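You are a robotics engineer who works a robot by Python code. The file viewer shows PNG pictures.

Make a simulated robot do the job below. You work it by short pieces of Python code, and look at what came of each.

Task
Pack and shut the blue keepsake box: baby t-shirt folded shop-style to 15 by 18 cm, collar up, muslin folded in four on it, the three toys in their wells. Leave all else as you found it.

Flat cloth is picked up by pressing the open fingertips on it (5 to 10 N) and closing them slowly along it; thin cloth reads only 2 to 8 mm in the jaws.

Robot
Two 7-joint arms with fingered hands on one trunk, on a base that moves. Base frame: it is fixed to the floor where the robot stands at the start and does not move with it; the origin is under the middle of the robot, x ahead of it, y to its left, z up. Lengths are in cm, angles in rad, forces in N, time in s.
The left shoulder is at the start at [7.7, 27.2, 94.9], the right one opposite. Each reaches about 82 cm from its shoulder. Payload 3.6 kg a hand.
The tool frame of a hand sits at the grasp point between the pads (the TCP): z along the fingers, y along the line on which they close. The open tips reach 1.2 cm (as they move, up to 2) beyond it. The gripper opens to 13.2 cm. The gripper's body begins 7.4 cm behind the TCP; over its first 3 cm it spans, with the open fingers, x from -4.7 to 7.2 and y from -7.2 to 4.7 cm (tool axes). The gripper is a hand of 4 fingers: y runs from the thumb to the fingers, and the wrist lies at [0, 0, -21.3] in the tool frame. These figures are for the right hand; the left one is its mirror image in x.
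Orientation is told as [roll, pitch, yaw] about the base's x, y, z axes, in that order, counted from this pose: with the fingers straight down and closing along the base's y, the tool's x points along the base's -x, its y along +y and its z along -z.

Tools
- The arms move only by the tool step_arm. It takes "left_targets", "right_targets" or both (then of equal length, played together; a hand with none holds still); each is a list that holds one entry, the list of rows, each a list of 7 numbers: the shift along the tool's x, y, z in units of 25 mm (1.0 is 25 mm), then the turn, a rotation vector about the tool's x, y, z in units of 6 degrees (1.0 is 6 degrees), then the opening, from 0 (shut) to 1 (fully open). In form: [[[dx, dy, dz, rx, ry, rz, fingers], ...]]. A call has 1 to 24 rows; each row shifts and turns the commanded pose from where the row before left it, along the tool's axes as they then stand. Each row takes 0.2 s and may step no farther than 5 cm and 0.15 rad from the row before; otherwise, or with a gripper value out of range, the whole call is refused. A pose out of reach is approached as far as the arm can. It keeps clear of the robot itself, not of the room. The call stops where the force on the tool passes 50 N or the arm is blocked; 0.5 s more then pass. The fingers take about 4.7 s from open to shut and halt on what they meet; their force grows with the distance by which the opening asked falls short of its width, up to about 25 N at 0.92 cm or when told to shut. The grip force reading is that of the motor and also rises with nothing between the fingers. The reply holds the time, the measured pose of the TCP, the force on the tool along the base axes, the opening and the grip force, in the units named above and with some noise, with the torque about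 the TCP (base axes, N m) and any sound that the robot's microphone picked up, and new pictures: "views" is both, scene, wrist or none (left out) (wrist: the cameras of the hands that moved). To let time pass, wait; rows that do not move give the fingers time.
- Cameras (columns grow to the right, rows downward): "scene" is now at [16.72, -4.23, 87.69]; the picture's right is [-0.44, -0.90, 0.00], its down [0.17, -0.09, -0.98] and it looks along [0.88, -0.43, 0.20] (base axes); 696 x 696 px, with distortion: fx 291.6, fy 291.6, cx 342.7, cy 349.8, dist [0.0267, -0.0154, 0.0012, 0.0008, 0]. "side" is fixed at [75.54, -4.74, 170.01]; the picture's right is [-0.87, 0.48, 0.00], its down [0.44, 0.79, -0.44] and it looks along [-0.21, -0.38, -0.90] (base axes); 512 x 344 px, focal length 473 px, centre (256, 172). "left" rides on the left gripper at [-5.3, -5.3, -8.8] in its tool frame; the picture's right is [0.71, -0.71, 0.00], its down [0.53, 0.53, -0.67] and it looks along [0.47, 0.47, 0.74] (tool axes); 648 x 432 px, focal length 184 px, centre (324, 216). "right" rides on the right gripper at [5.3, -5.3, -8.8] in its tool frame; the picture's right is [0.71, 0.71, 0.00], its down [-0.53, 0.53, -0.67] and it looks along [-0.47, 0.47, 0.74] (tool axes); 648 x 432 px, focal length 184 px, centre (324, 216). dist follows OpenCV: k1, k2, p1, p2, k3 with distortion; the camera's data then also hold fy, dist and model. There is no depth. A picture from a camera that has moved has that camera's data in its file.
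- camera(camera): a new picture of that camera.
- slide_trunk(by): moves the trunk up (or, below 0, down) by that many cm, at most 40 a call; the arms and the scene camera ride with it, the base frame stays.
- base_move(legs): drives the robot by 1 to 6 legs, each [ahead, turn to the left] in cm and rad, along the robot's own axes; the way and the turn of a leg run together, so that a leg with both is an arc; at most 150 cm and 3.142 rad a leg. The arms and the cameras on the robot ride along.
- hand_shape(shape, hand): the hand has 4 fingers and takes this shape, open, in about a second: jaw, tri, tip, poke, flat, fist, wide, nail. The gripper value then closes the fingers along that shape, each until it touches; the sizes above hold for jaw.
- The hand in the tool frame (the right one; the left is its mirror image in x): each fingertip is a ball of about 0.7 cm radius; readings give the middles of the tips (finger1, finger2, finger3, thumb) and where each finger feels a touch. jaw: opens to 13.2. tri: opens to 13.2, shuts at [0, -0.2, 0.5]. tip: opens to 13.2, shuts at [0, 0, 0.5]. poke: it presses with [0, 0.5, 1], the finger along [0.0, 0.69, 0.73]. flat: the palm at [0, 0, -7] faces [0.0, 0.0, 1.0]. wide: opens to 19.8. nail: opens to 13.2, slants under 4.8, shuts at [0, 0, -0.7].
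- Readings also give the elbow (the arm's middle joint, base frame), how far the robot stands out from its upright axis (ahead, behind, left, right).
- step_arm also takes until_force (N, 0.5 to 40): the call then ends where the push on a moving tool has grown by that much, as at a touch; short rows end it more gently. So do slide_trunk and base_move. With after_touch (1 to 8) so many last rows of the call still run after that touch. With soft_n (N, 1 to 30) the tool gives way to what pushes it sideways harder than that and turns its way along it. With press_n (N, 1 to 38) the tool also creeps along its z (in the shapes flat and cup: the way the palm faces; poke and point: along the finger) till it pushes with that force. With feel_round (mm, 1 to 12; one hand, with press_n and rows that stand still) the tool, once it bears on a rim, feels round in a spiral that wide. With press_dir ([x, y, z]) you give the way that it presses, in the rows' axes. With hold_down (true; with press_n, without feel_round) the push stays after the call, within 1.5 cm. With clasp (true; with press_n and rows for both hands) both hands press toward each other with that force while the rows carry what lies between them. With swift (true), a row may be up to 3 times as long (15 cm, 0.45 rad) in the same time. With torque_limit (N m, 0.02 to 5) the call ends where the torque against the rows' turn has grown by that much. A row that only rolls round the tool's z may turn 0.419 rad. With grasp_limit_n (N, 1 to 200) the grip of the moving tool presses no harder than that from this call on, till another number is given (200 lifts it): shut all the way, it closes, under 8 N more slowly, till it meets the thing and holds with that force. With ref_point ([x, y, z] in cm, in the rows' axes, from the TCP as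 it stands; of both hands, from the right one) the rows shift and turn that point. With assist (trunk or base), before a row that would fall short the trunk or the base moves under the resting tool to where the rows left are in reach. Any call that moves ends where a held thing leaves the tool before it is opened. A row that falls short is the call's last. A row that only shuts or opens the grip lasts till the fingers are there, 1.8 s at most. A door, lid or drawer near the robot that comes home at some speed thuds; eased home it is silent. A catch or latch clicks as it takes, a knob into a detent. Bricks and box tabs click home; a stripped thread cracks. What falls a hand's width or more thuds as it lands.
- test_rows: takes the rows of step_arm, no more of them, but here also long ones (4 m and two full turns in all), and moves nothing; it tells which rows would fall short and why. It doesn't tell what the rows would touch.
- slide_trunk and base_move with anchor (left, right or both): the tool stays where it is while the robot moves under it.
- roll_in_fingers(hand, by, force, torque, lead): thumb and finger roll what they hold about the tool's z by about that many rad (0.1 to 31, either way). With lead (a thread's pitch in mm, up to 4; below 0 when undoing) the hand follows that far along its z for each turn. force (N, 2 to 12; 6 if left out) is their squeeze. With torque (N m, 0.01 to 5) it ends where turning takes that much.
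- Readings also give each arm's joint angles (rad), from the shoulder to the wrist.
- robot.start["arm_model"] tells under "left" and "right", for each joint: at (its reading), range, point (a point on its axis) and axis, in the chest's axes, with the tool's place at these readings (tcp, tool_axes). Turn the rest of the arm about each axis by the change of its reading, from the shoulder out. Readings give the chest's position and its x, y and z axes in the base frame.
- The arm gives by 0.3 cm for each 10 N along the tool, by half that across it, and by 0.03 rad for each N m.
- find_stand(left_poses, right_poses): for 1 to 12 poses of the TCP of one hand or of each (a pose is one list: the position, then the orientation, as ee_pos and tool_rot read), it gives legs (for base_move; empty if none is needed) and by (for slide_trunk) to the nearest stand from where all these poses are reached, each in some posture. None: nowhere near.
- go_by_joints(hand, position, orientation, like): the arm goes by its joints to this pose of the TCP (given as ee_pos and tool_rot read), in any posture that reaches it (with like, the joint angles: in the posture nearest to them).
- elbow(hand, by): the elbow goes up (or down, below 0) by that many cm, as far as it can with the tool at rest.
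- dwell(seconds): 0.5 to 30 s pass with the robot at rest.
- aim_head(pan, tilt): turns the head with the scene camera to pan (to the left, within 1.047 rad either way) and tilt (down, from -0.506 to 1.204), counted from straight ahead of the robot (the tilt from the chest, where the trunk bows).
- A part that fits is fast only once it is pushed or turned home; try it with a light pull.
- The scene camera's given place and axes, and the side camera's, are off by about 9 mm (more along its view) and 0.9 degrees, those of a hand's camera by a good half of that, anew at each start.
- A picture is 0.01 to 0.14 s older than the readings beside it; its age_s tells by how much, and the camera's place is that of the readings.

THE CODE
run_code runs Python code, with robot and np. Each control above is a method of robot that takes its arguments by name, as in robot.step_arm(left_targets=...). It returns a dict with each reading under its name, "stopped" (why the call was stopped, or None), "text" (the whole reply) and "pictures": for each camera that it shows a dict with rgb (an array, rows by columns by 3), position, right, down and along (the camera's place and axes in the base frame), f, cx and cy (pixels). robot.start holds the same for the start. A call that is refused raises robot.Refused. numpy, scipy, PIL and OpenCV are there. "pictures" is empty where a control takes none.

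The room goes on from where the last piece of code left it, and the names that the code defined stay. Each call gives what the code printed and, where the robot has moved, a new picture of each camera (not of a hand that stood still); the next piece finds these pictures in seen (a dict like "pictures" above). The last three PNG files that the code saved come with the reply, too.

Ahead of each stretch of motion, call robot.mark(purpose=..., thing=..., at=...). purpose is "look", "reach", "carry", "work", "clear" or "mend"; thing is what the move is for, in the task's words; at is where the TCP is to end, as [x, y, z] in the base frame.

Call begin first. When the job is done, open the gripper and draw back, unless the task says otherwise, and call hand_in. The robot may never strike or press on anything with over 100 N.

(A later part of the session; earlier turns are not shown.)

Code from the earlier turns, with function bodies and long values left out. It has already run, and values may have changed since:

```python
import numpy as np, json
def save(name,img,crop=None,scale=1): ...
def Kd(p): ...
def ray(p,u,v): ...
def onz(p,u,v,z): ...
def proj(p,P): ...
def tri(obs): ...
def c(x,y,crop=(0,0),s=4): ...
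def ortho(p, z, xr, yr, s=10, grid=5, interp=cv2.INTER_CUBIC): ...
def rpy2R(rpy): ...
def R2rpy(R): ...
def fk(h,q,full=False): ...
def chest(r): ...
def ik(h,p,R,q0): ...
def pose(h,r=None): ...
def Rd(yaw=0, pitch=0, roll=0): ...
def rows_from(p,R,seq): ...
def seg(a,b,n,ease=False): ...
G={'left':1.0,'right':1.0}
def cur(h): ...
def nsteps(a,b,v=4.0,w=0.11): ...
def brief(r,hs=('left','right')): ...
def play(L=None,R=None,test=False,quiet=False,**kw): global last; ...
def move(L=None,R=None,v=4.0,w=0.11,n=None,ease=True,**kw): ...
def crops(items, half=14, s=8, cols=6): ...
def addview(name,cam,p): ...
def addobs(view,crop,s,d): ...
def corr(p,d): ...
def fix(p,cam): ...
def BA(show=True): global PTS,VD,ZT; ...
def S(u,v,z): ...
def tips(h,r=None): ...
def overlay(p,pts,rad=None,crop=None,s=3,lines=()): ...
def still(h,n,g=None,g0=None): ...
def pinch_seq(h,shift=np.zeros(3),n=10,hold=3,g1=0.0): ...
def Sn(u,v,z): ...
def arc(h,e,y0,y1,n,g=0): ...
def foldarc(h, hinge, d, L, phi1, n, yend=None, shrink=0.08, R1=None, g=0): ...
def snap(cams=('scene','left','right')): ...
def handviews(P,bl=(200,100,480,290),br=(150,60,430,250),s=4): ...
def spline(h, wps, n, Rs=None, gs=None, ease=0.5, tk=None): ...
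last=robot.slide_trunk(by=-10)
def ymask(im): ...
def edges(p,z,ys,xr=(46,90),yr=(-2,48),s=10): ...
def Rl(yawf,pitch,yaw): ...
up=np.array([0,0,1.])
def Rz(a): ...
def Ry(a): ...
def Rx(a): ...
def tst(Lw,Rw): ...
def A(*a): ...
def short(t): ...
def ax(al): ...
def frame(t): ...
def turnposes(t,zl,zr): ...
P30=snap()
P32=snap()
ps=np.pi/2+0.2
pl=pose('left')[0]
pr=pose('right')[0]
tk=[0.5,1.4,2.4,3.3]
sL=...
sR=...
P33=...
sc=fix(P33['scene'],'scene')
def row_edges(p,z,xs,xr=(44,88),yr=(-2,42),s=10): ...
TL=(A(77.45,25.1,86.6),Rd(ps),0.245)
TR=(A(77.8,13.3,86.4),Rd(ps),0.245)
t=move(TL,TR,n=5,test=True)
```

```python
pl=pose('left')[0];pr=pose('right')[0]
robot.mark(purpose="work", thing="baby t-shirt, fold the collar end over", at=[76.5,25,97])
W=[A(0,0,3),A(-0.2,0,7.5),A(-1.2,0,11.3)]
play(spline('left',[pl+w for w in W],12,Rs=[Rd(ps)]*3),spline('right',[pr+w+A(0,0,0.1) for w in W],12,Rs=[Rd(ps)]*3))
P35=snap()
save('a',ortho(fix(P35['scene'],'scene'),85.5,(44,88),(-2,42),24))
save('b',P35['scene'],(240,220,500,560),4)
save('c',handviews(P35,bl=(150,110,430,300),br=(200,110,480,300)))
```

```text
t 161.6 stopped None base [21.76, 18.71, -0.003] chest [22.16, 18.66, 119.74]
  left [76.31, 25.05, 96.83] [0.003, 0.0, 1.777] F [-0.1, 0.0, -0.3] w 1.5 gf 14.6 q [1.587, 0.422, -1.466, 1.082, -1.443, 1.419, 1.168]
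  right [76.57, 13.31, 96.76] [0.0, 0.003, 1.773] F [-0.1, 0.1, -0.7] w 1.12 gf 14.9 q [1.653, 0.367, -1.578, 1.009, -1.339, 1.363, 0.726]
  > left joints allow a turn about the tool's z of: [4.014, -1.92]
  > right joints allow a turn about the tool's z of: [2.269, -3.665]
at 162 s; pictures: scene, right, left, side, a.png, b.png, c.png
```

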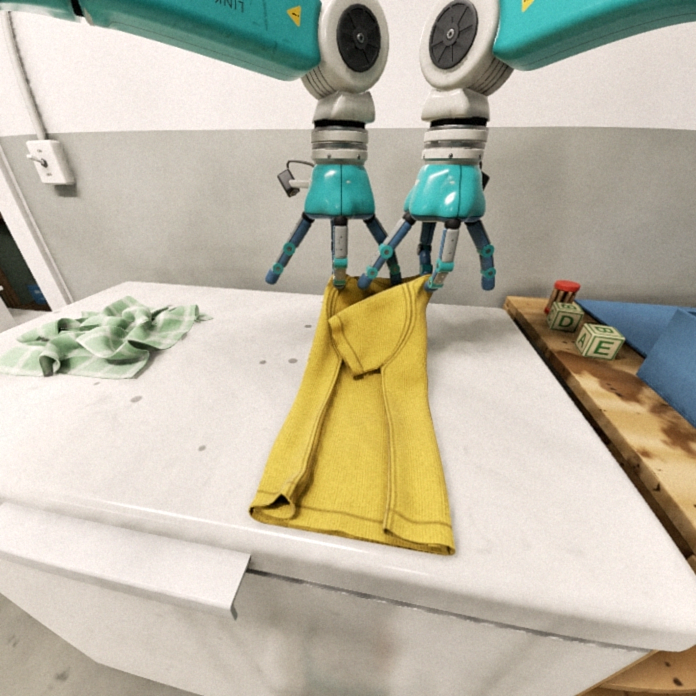

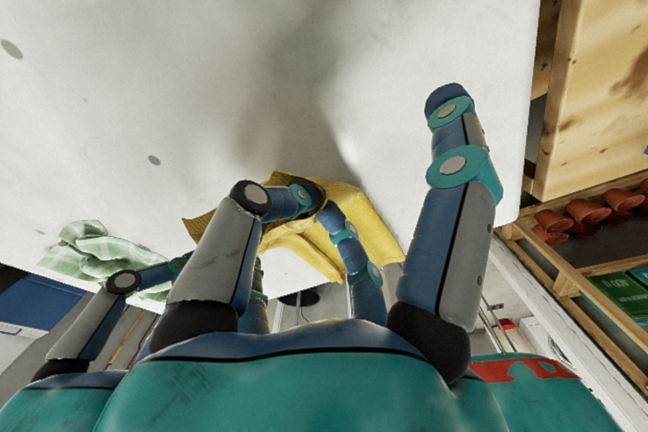

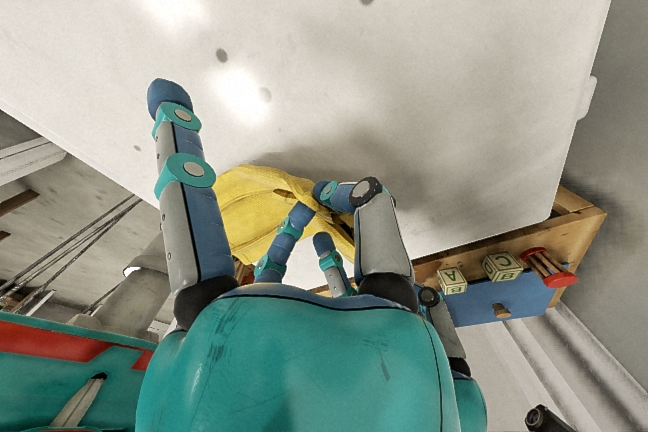

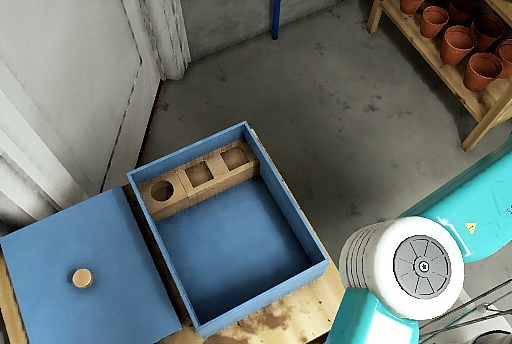

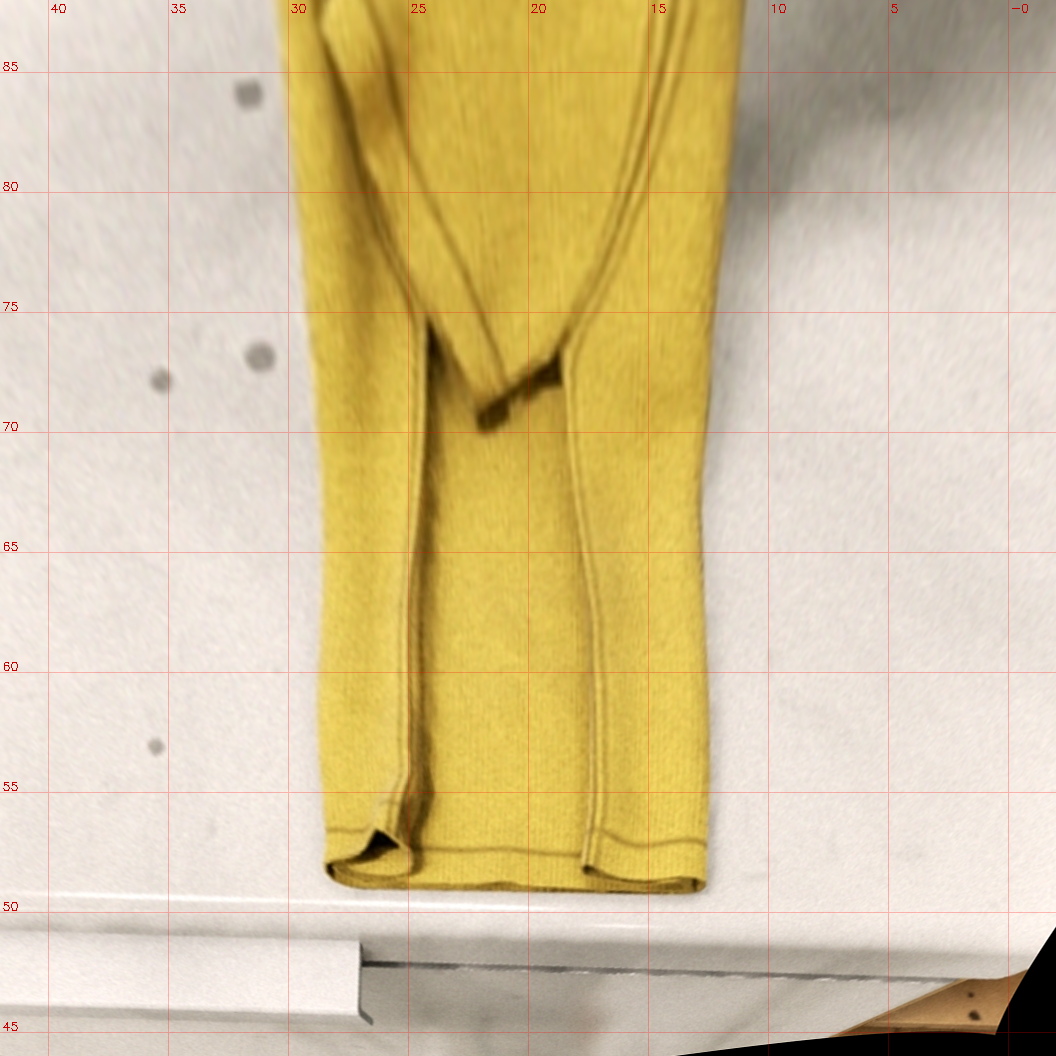

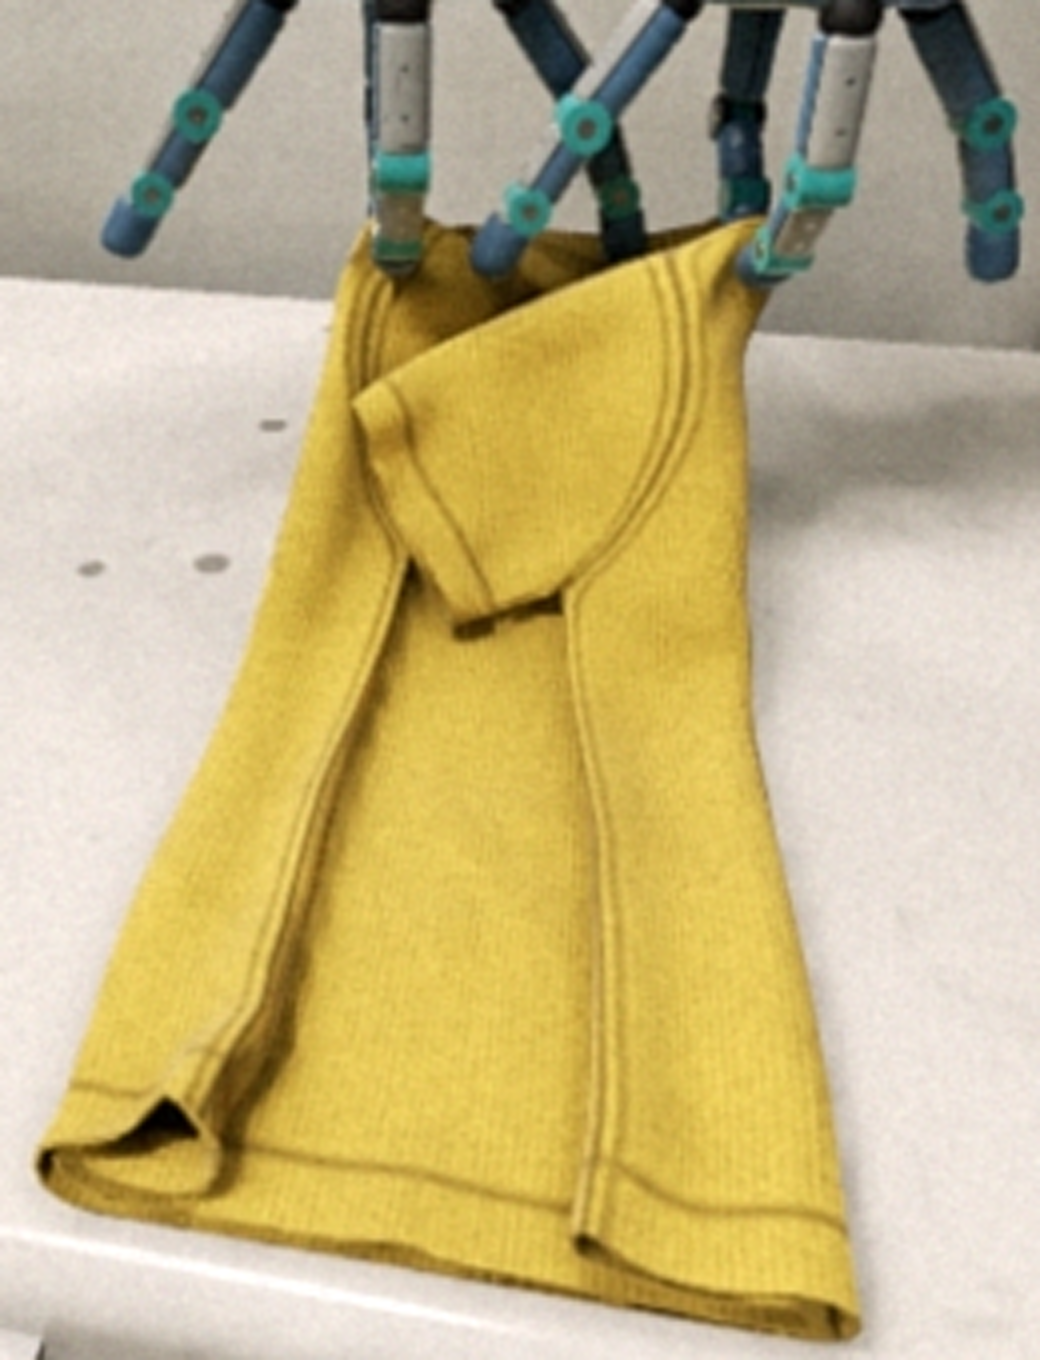

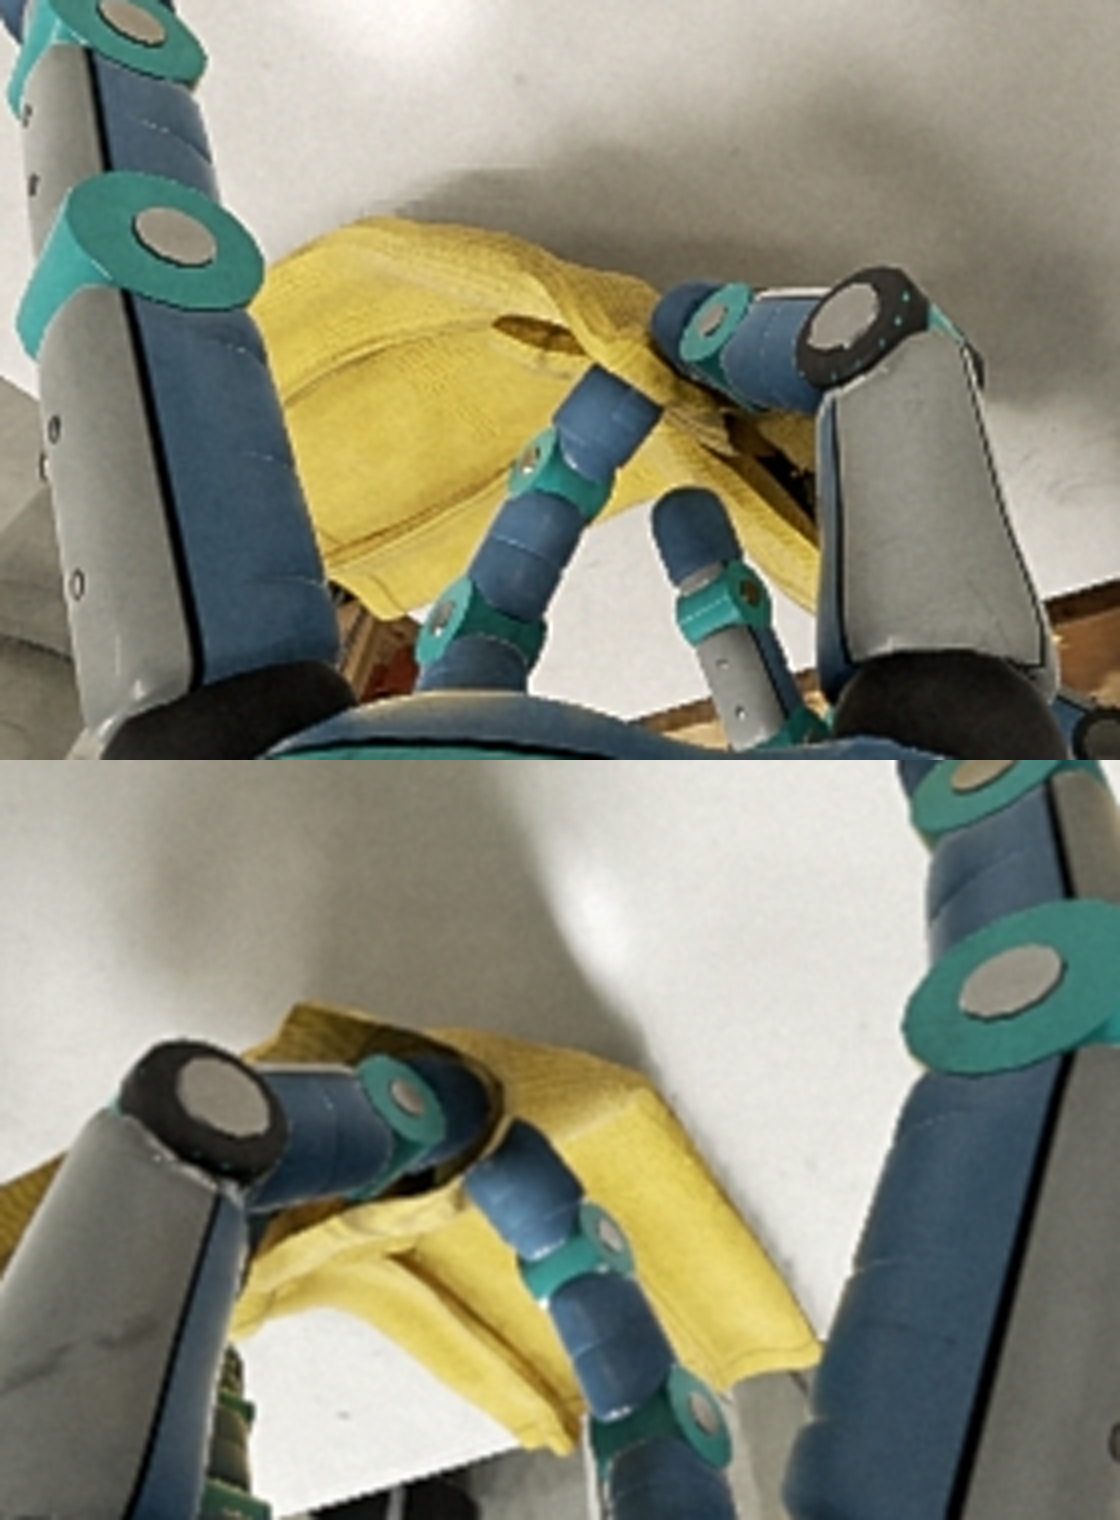

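```python
pl=pose('left')[0];pr=pose('right')[0]; mid=(pl+pr)/2
W=[A(76.2,19.9,99.9),A(72.8,20.4,98.8),A(66.5,20.5,96.0),A(60.6,20.5,89.6)]
Rs=[Rd(ps),Rd(ps),Rd(ps,-0.15),Rd(ps,-0.3)]
hl=A(0,5.95,0)
sL=spline('left',[w+hl for w in W],22,Rs=Rs,tk=[1,1.8,2.8,4.2],ease=0.3); sR=spline('right',[w-hl for w in W],22,Rs=Rs,tk=[1,1.8,2.8,4.2],ease=0.3)
t=play(sL,sR,test=True)
if 'every row is in reach' in t['text']:
    play(sL,sR)
    P36=snap()
    save('a',ortho(fix(P36['scene'],'scene'),85.5,(44,80),(-2,42),24))
    save('b',np.hstack([ortho(fix(P36['left'],'left'),86,(48,80),(8,34),26,2),ortho(fix(P36['right'],'right'),86,(48,80),(8,34),26,2)]))
    save('c',handviews(P36,bl=(150,30,430,220),br=(200,30,480,220)))
```

```text
every row is in reach
left fingertips at the last pose, as now bent (base frame): [[59.0, 34.8, 89.1], [59.9, 26.4, 89.3], [62.1, 19.1, 89.7], [61.6, 26.7, 89.6]]
right fingertips at the last pose, as now bent (base frame): [[62.1, 7.1, 89.7], [60.1, 14.4, 89.4], [59.0, 22.5, 89.0], [61.4, 14.7, 89.5]]
t 166.6 stopped None base [21.76, 18.71, -0.003] chest [22.13, 18.68, 119.77]
  left [60.54, 26.5, 89.62] [-0.29, 0.061, 1.761] F [-0.3, -0.2, -0.6] w 1.46 gf 15.2 q [1.501, 0.609, -1.662, 2.051, -2.059, 1.281, 2.068]
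  right [60.57, 14.5, 89.61] [-0.295, 0.059, 1.764] F [0.8, 0.7, -0.5] w 1.1 gf 15.3 q [1.676, 0.459, -1.796, 1.951, -1.962, 1.141, 1.754]
  > left joints allow a turn about the tool's z of: [4.712, -1.571]
  > right joints allow a turn about the tool's z of: [1.92, -4.189]
at 167 s; pictures: scene, right, left, side, a.png, b.png, c.png
```

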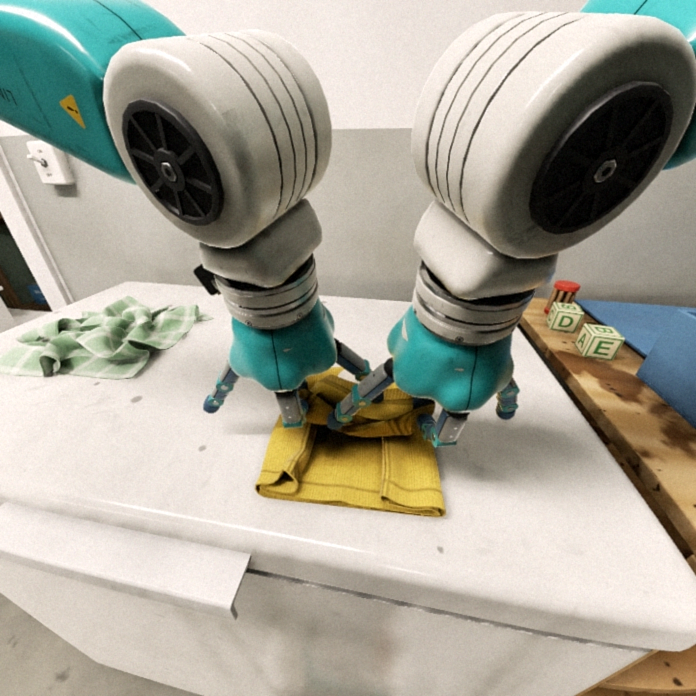

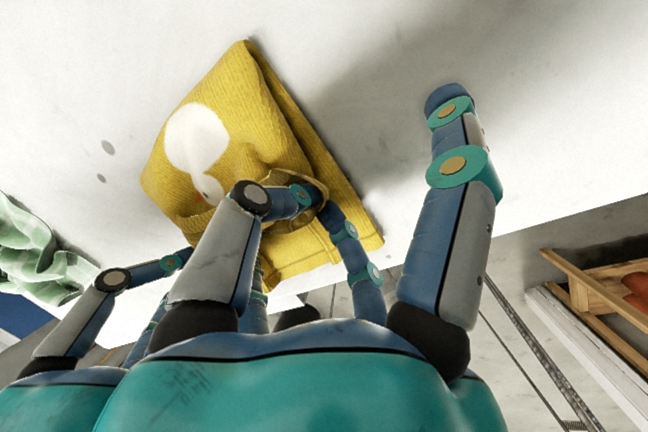

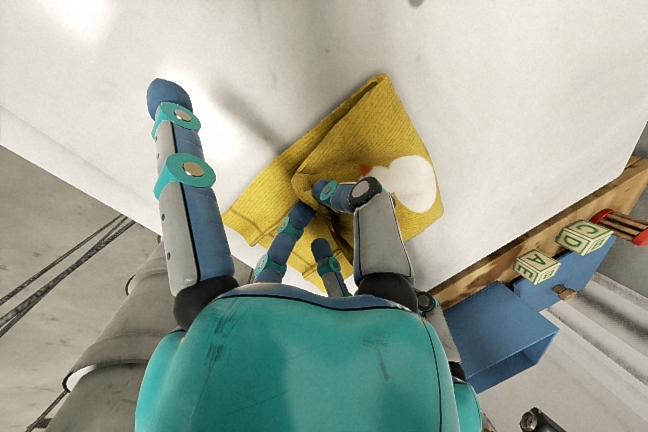

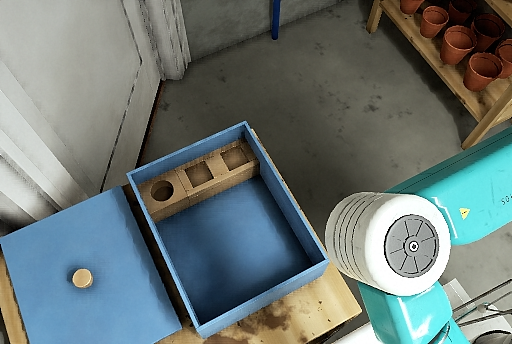

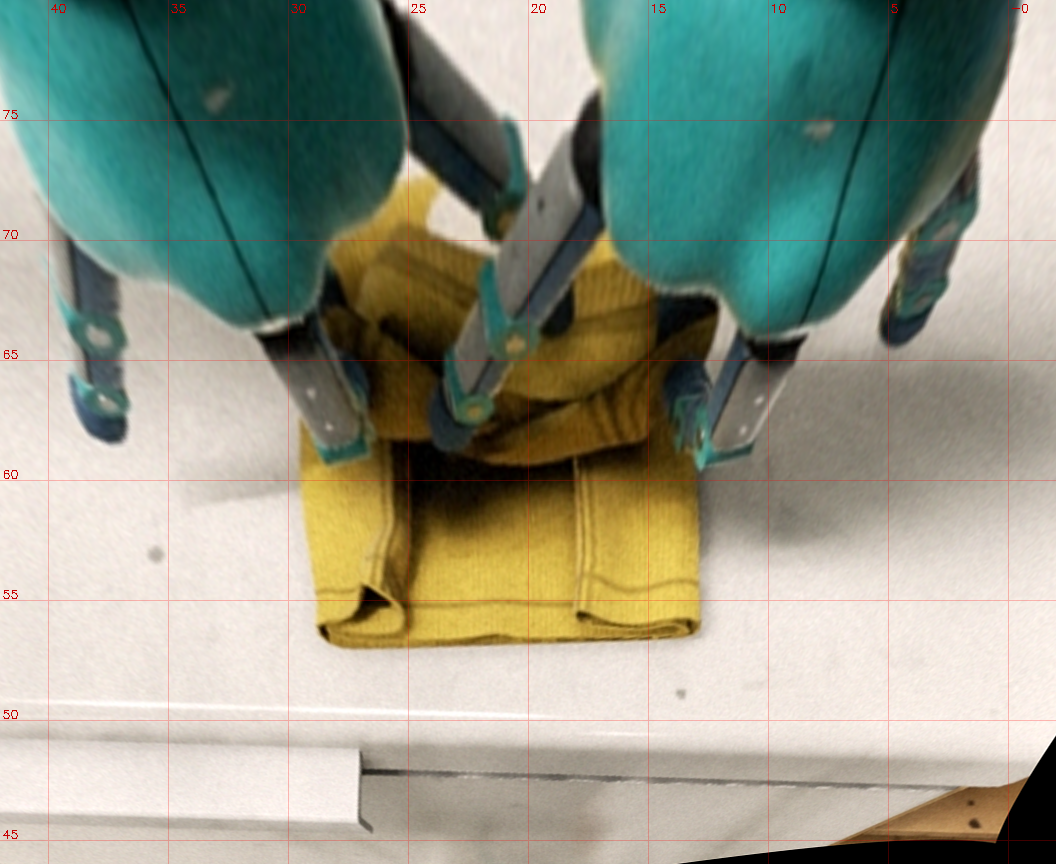

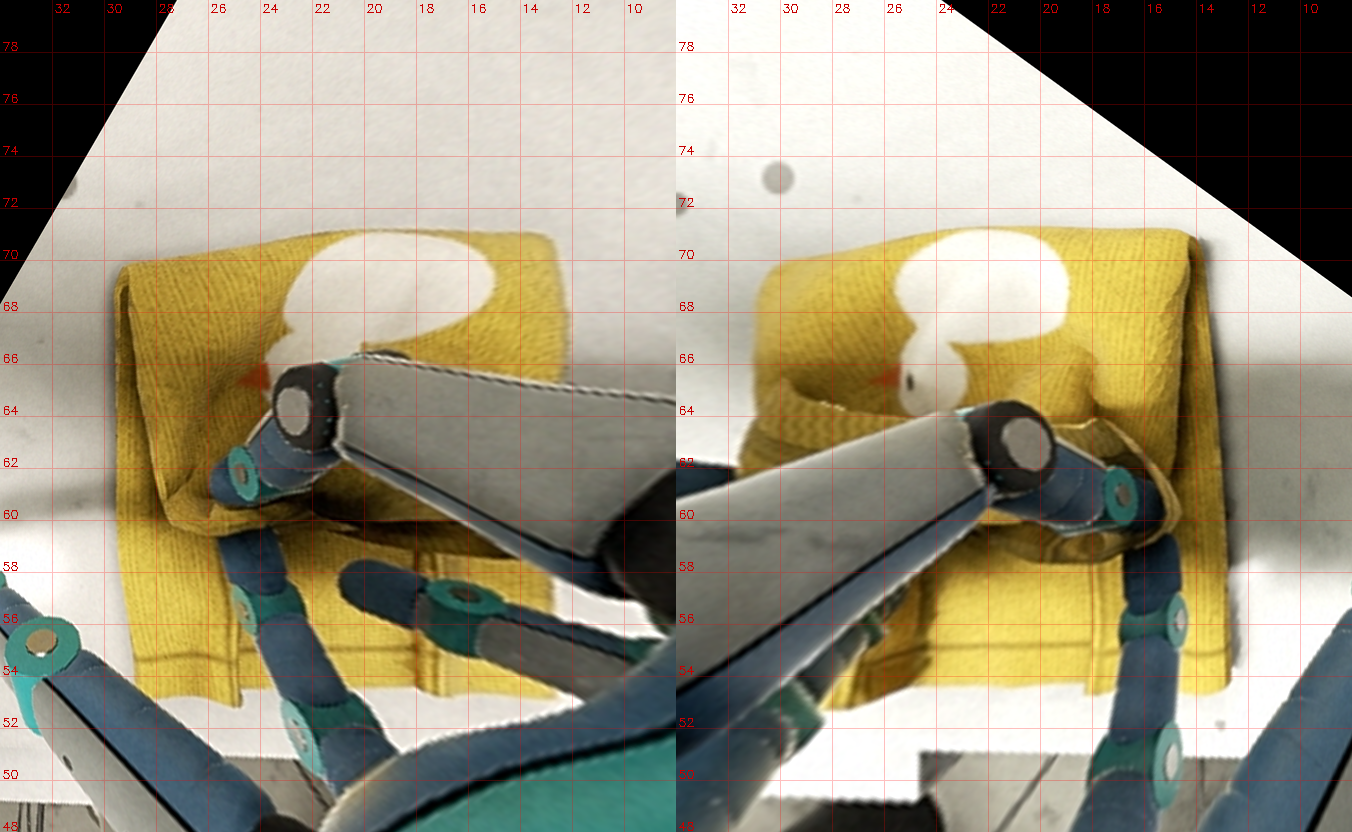

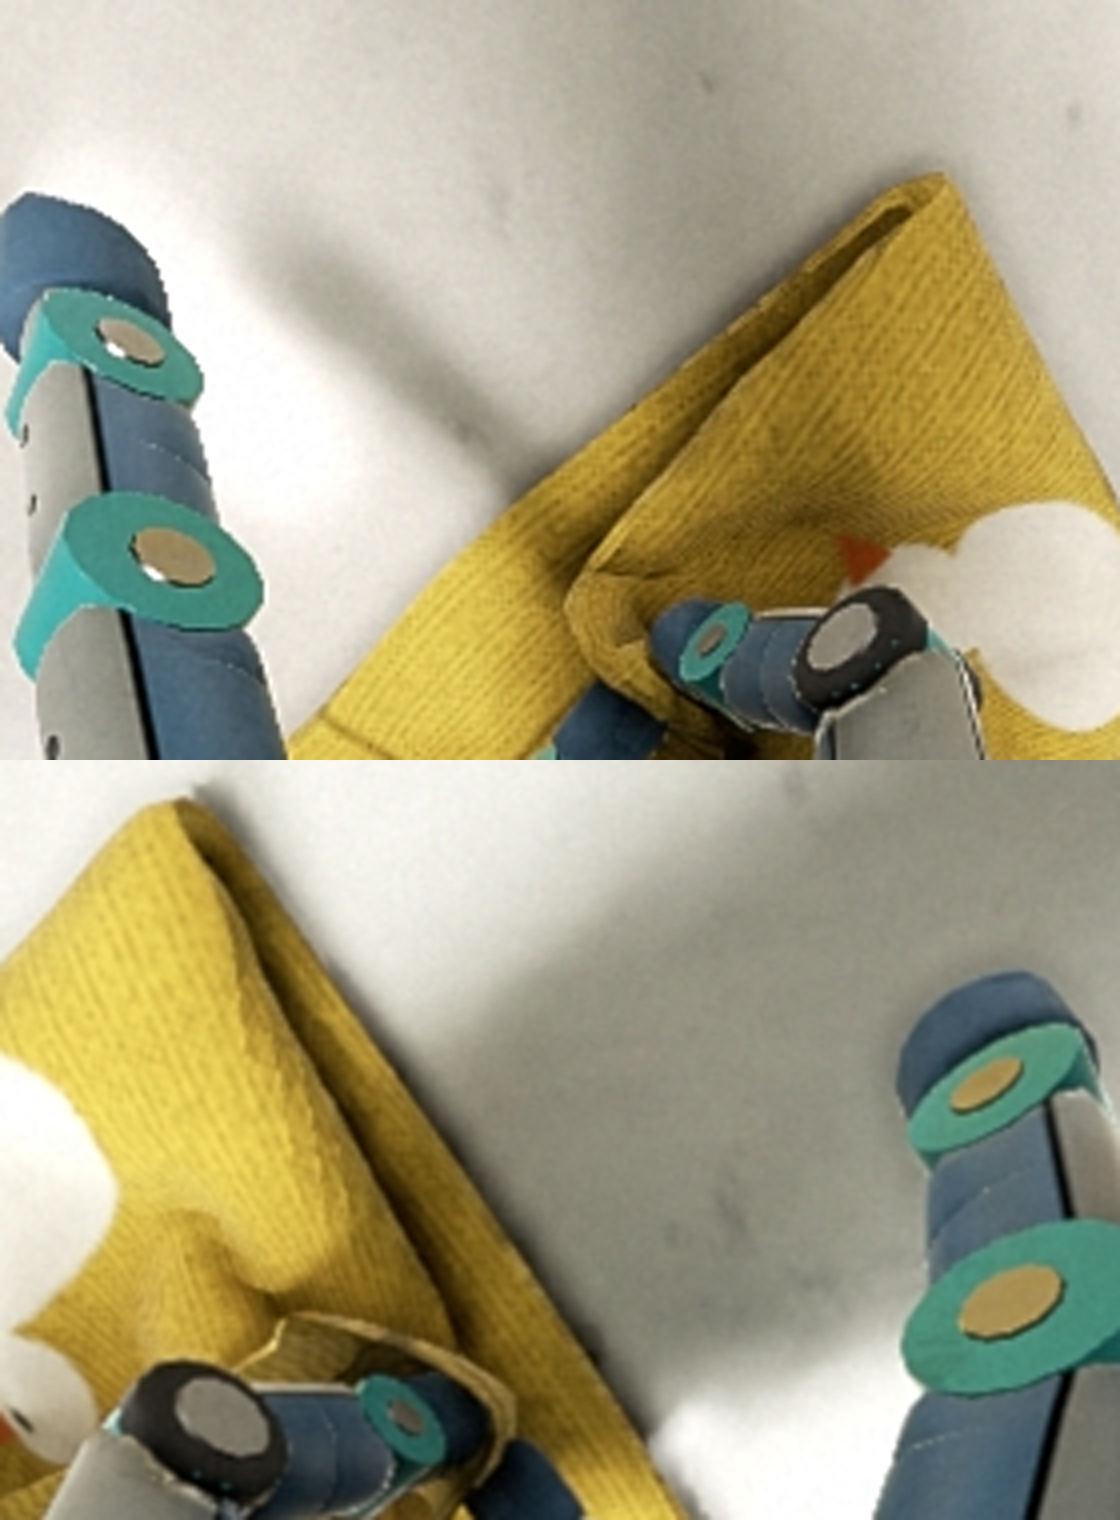

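```python
print(G); print(pose('left'),pose('right'))
```

```text
{'left': 0.0, 'right': 0.0}
(array([60.54, 26.5 , 89.62]), array([[ 0.19, -0.94,  0.29],
       [-0.98, -0.2 , -0.  ],
       [ 0.06, -0.29, -0.96]])) (array([60.57, 14.5 , 89.61]), array([[ 0.19, -0.94,  0.3 ],
       [-0.98, -0.2 ,  0.  ],
       [ 0.06, -0.29, -0.96]]))
at 167 s; pictures: none, as the robot has not moved
```

```python
P=snap(('scene','left','right','side')); P37=P
save('a',P['scene'],None,1.5)
save('b',np.vstack([P['left']['rgb'],P['right']['rgb']]),None,1.7)
save('c',P['side'],None,2)
print(tips('left'),tips('right'))
print(last['text'])
```

```text
[[58.98 34.86 89.06]
 [60.02 26.35 89.43]
 [62.02 19.16 89.66]
 [61.56 26.72 89.61]] [[62.13  7.21 89.62]
 [60.08 14.35 89.36]
 [59.04 22.52 89.03]
 [61.33 14.7  89.6 ]]
t: 166.6
left_ee_pos: [60.54, 26.5, 89.62]
left_tool_rot: [-0.29, 0.061, 1.761]
left_wrist_force: [-0.3, -0.2, -0.6]
left_moment: [0.01, -0.08, 0.0]
left_width: 1.46
left_finger_force: 15.2
left_shape: tip
left_fingertips: [[-8.52, -0.04, 0.05], [0.04, 0.57, 0.03], [7.48, 0.06, 0.42], [-0.02, -1.0, 0.31]]
left_joint angles: [1.501, 0.609, -1.662, 2.051, -2.059, 1.281, 2.068]
left_elbow: [56.8, 53.31, 120.81]
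right_ee_pos: [60.57, 14.5, 89.61]
right_tool_rot: [-0.295, 0.059, 1.764]
right_wrist_force: [0.8, 0.7, -0.5]
right_moment: [-0.08, 0.08, -0.02]
right_width: 1.1
right_finger_force: 15.3
right_shape: tip
right_fingertips: [[7.44, 0.0, 0.45], [0.04, 0.56, 0.09], [-8.18, -0.01, 0.11], [-0.05, -0.75, 0.24]]
right_joint angles: [1.676, 0.459, -1.796, 1.951, -1.962, 1.141, 1.754]
right_elbow: [57.1, -10.4, 124.69]
left joints allow a turn about the tool's z of: [4.712, -1.571]
right joints allow a turn about the tool's z of: [1.92, -4.189]
trunk travel left (down, up): [-47.5, 20.1]
robot x, y, heading: [21.76, 18.71, -0.003]
stands out: [44.0, 25.0, 41.0, 36.0]
chest position: [22.13, 18.68, 119.77]
chest axes: [[0.9999, -0.0052, -0.0158], [0.0052, 1.0, 0.0], [0.0158, 0.0, 0.9999]]
head pan, tilt: [0.152, 0.55]
at 167 s; pictures: a.png, b.png, c.png
```

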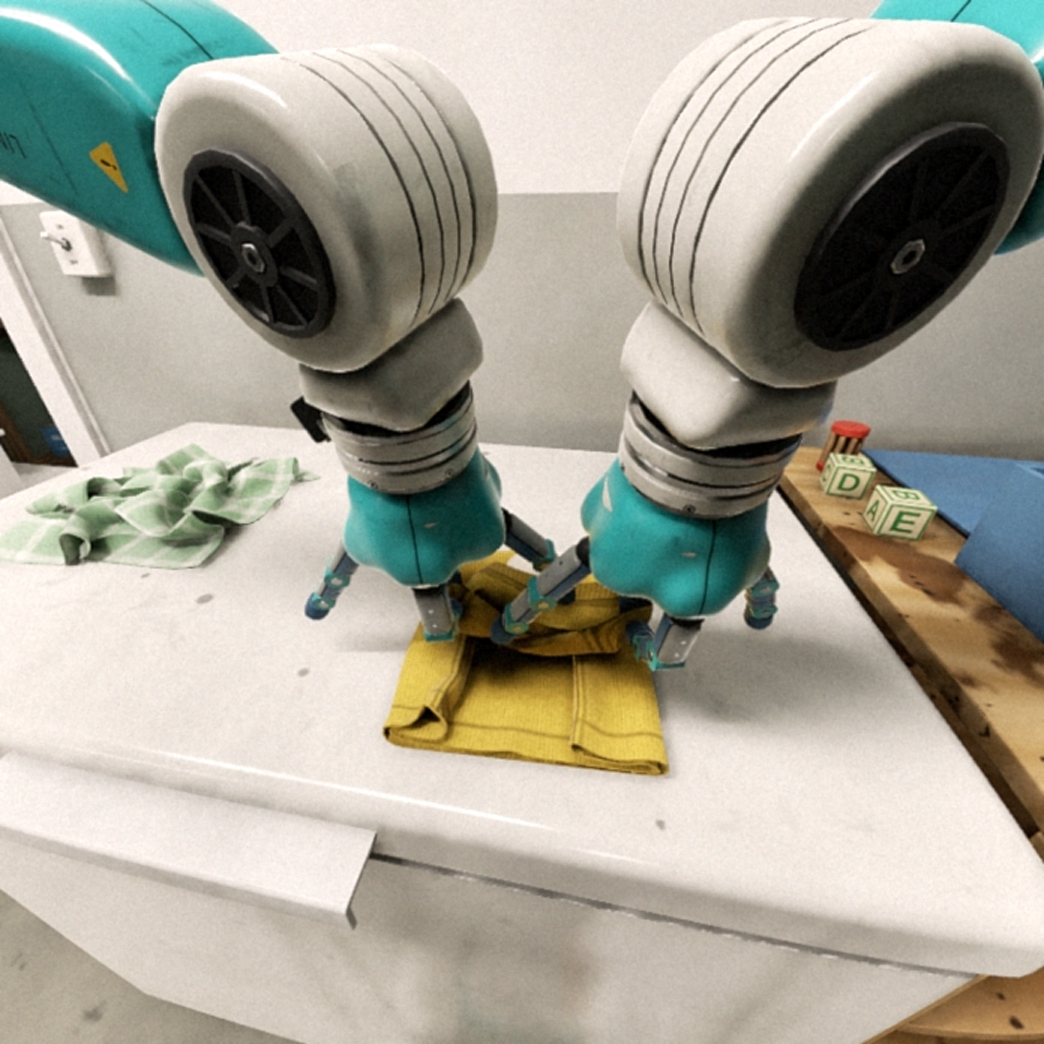

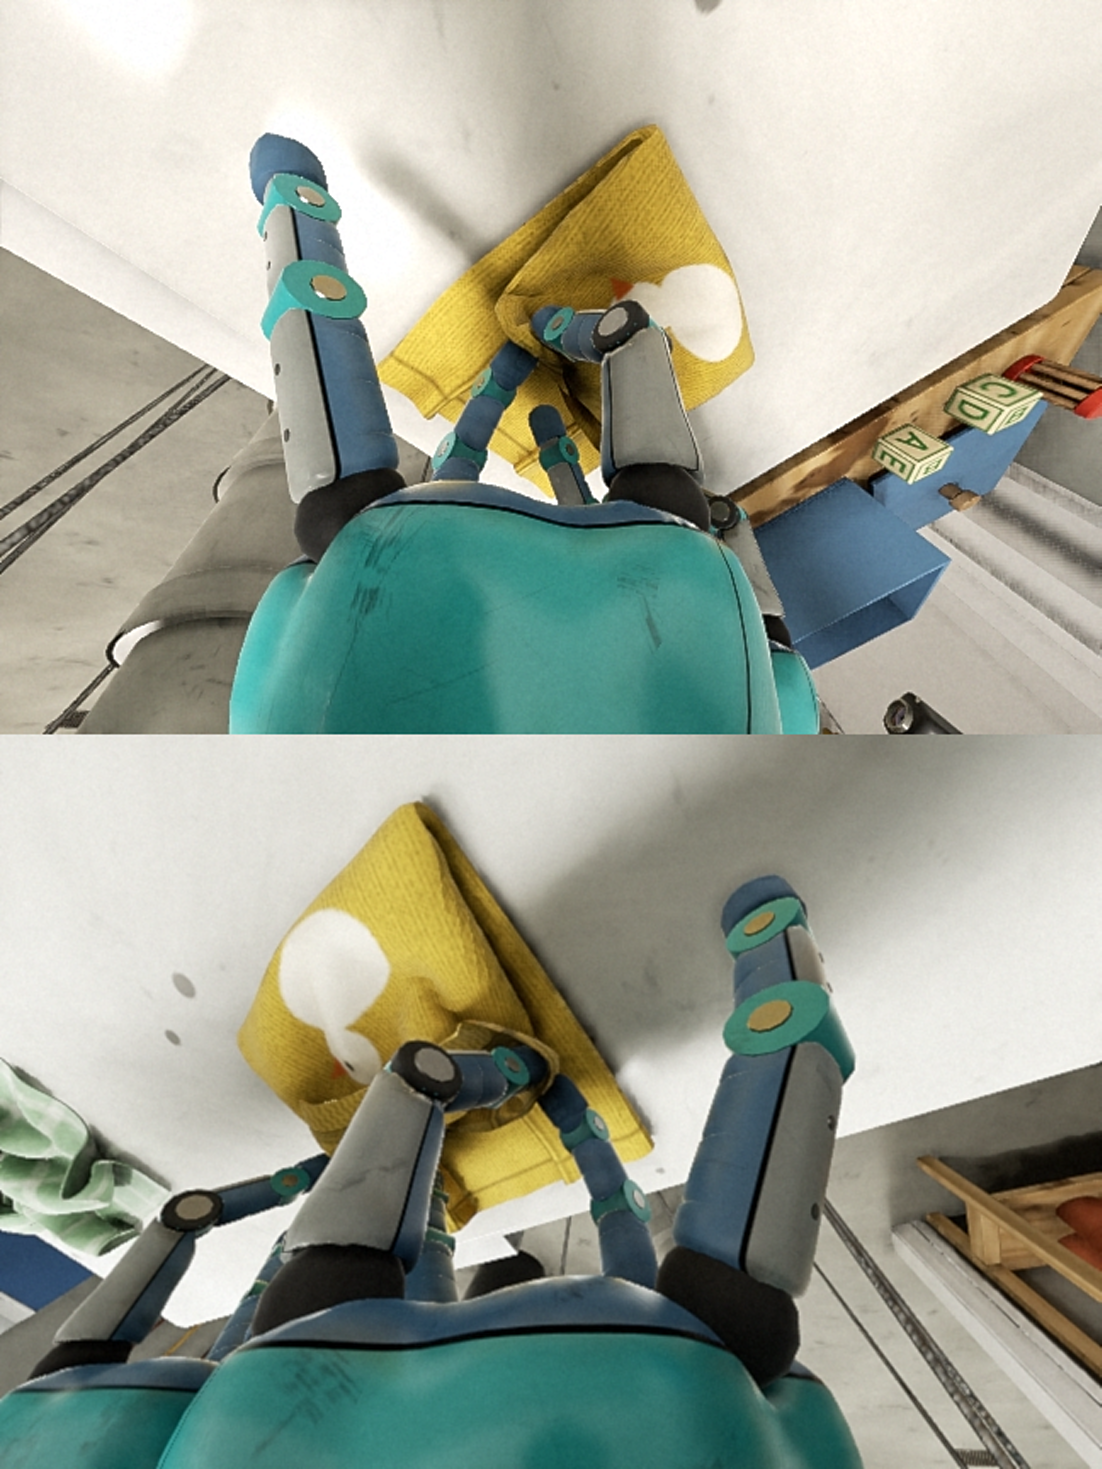

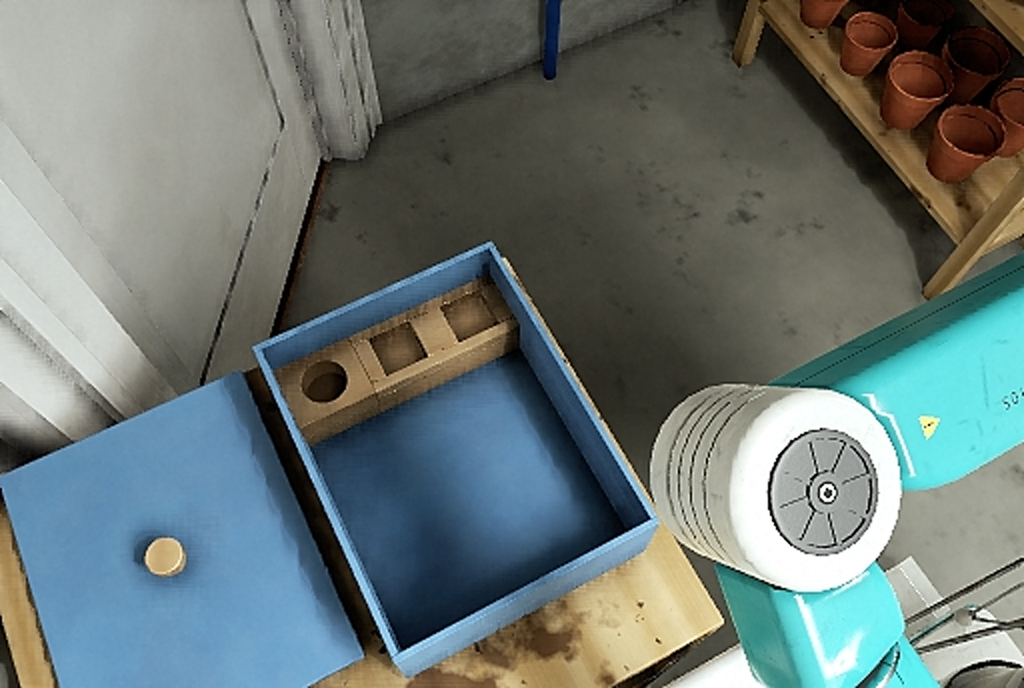

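```python
save('a',P['scene'],(230,340,480,530),5)
save('b',handviews(P,(200,60,480,300),(120,30,420,300),4)) if False else None
save('b',P['left'],(200,60,470,300),4.5)
save('c',P['right'],(120,30,420,300),4)
```

```text
at 167 s; pictures: a.png, b.png, c.png
```

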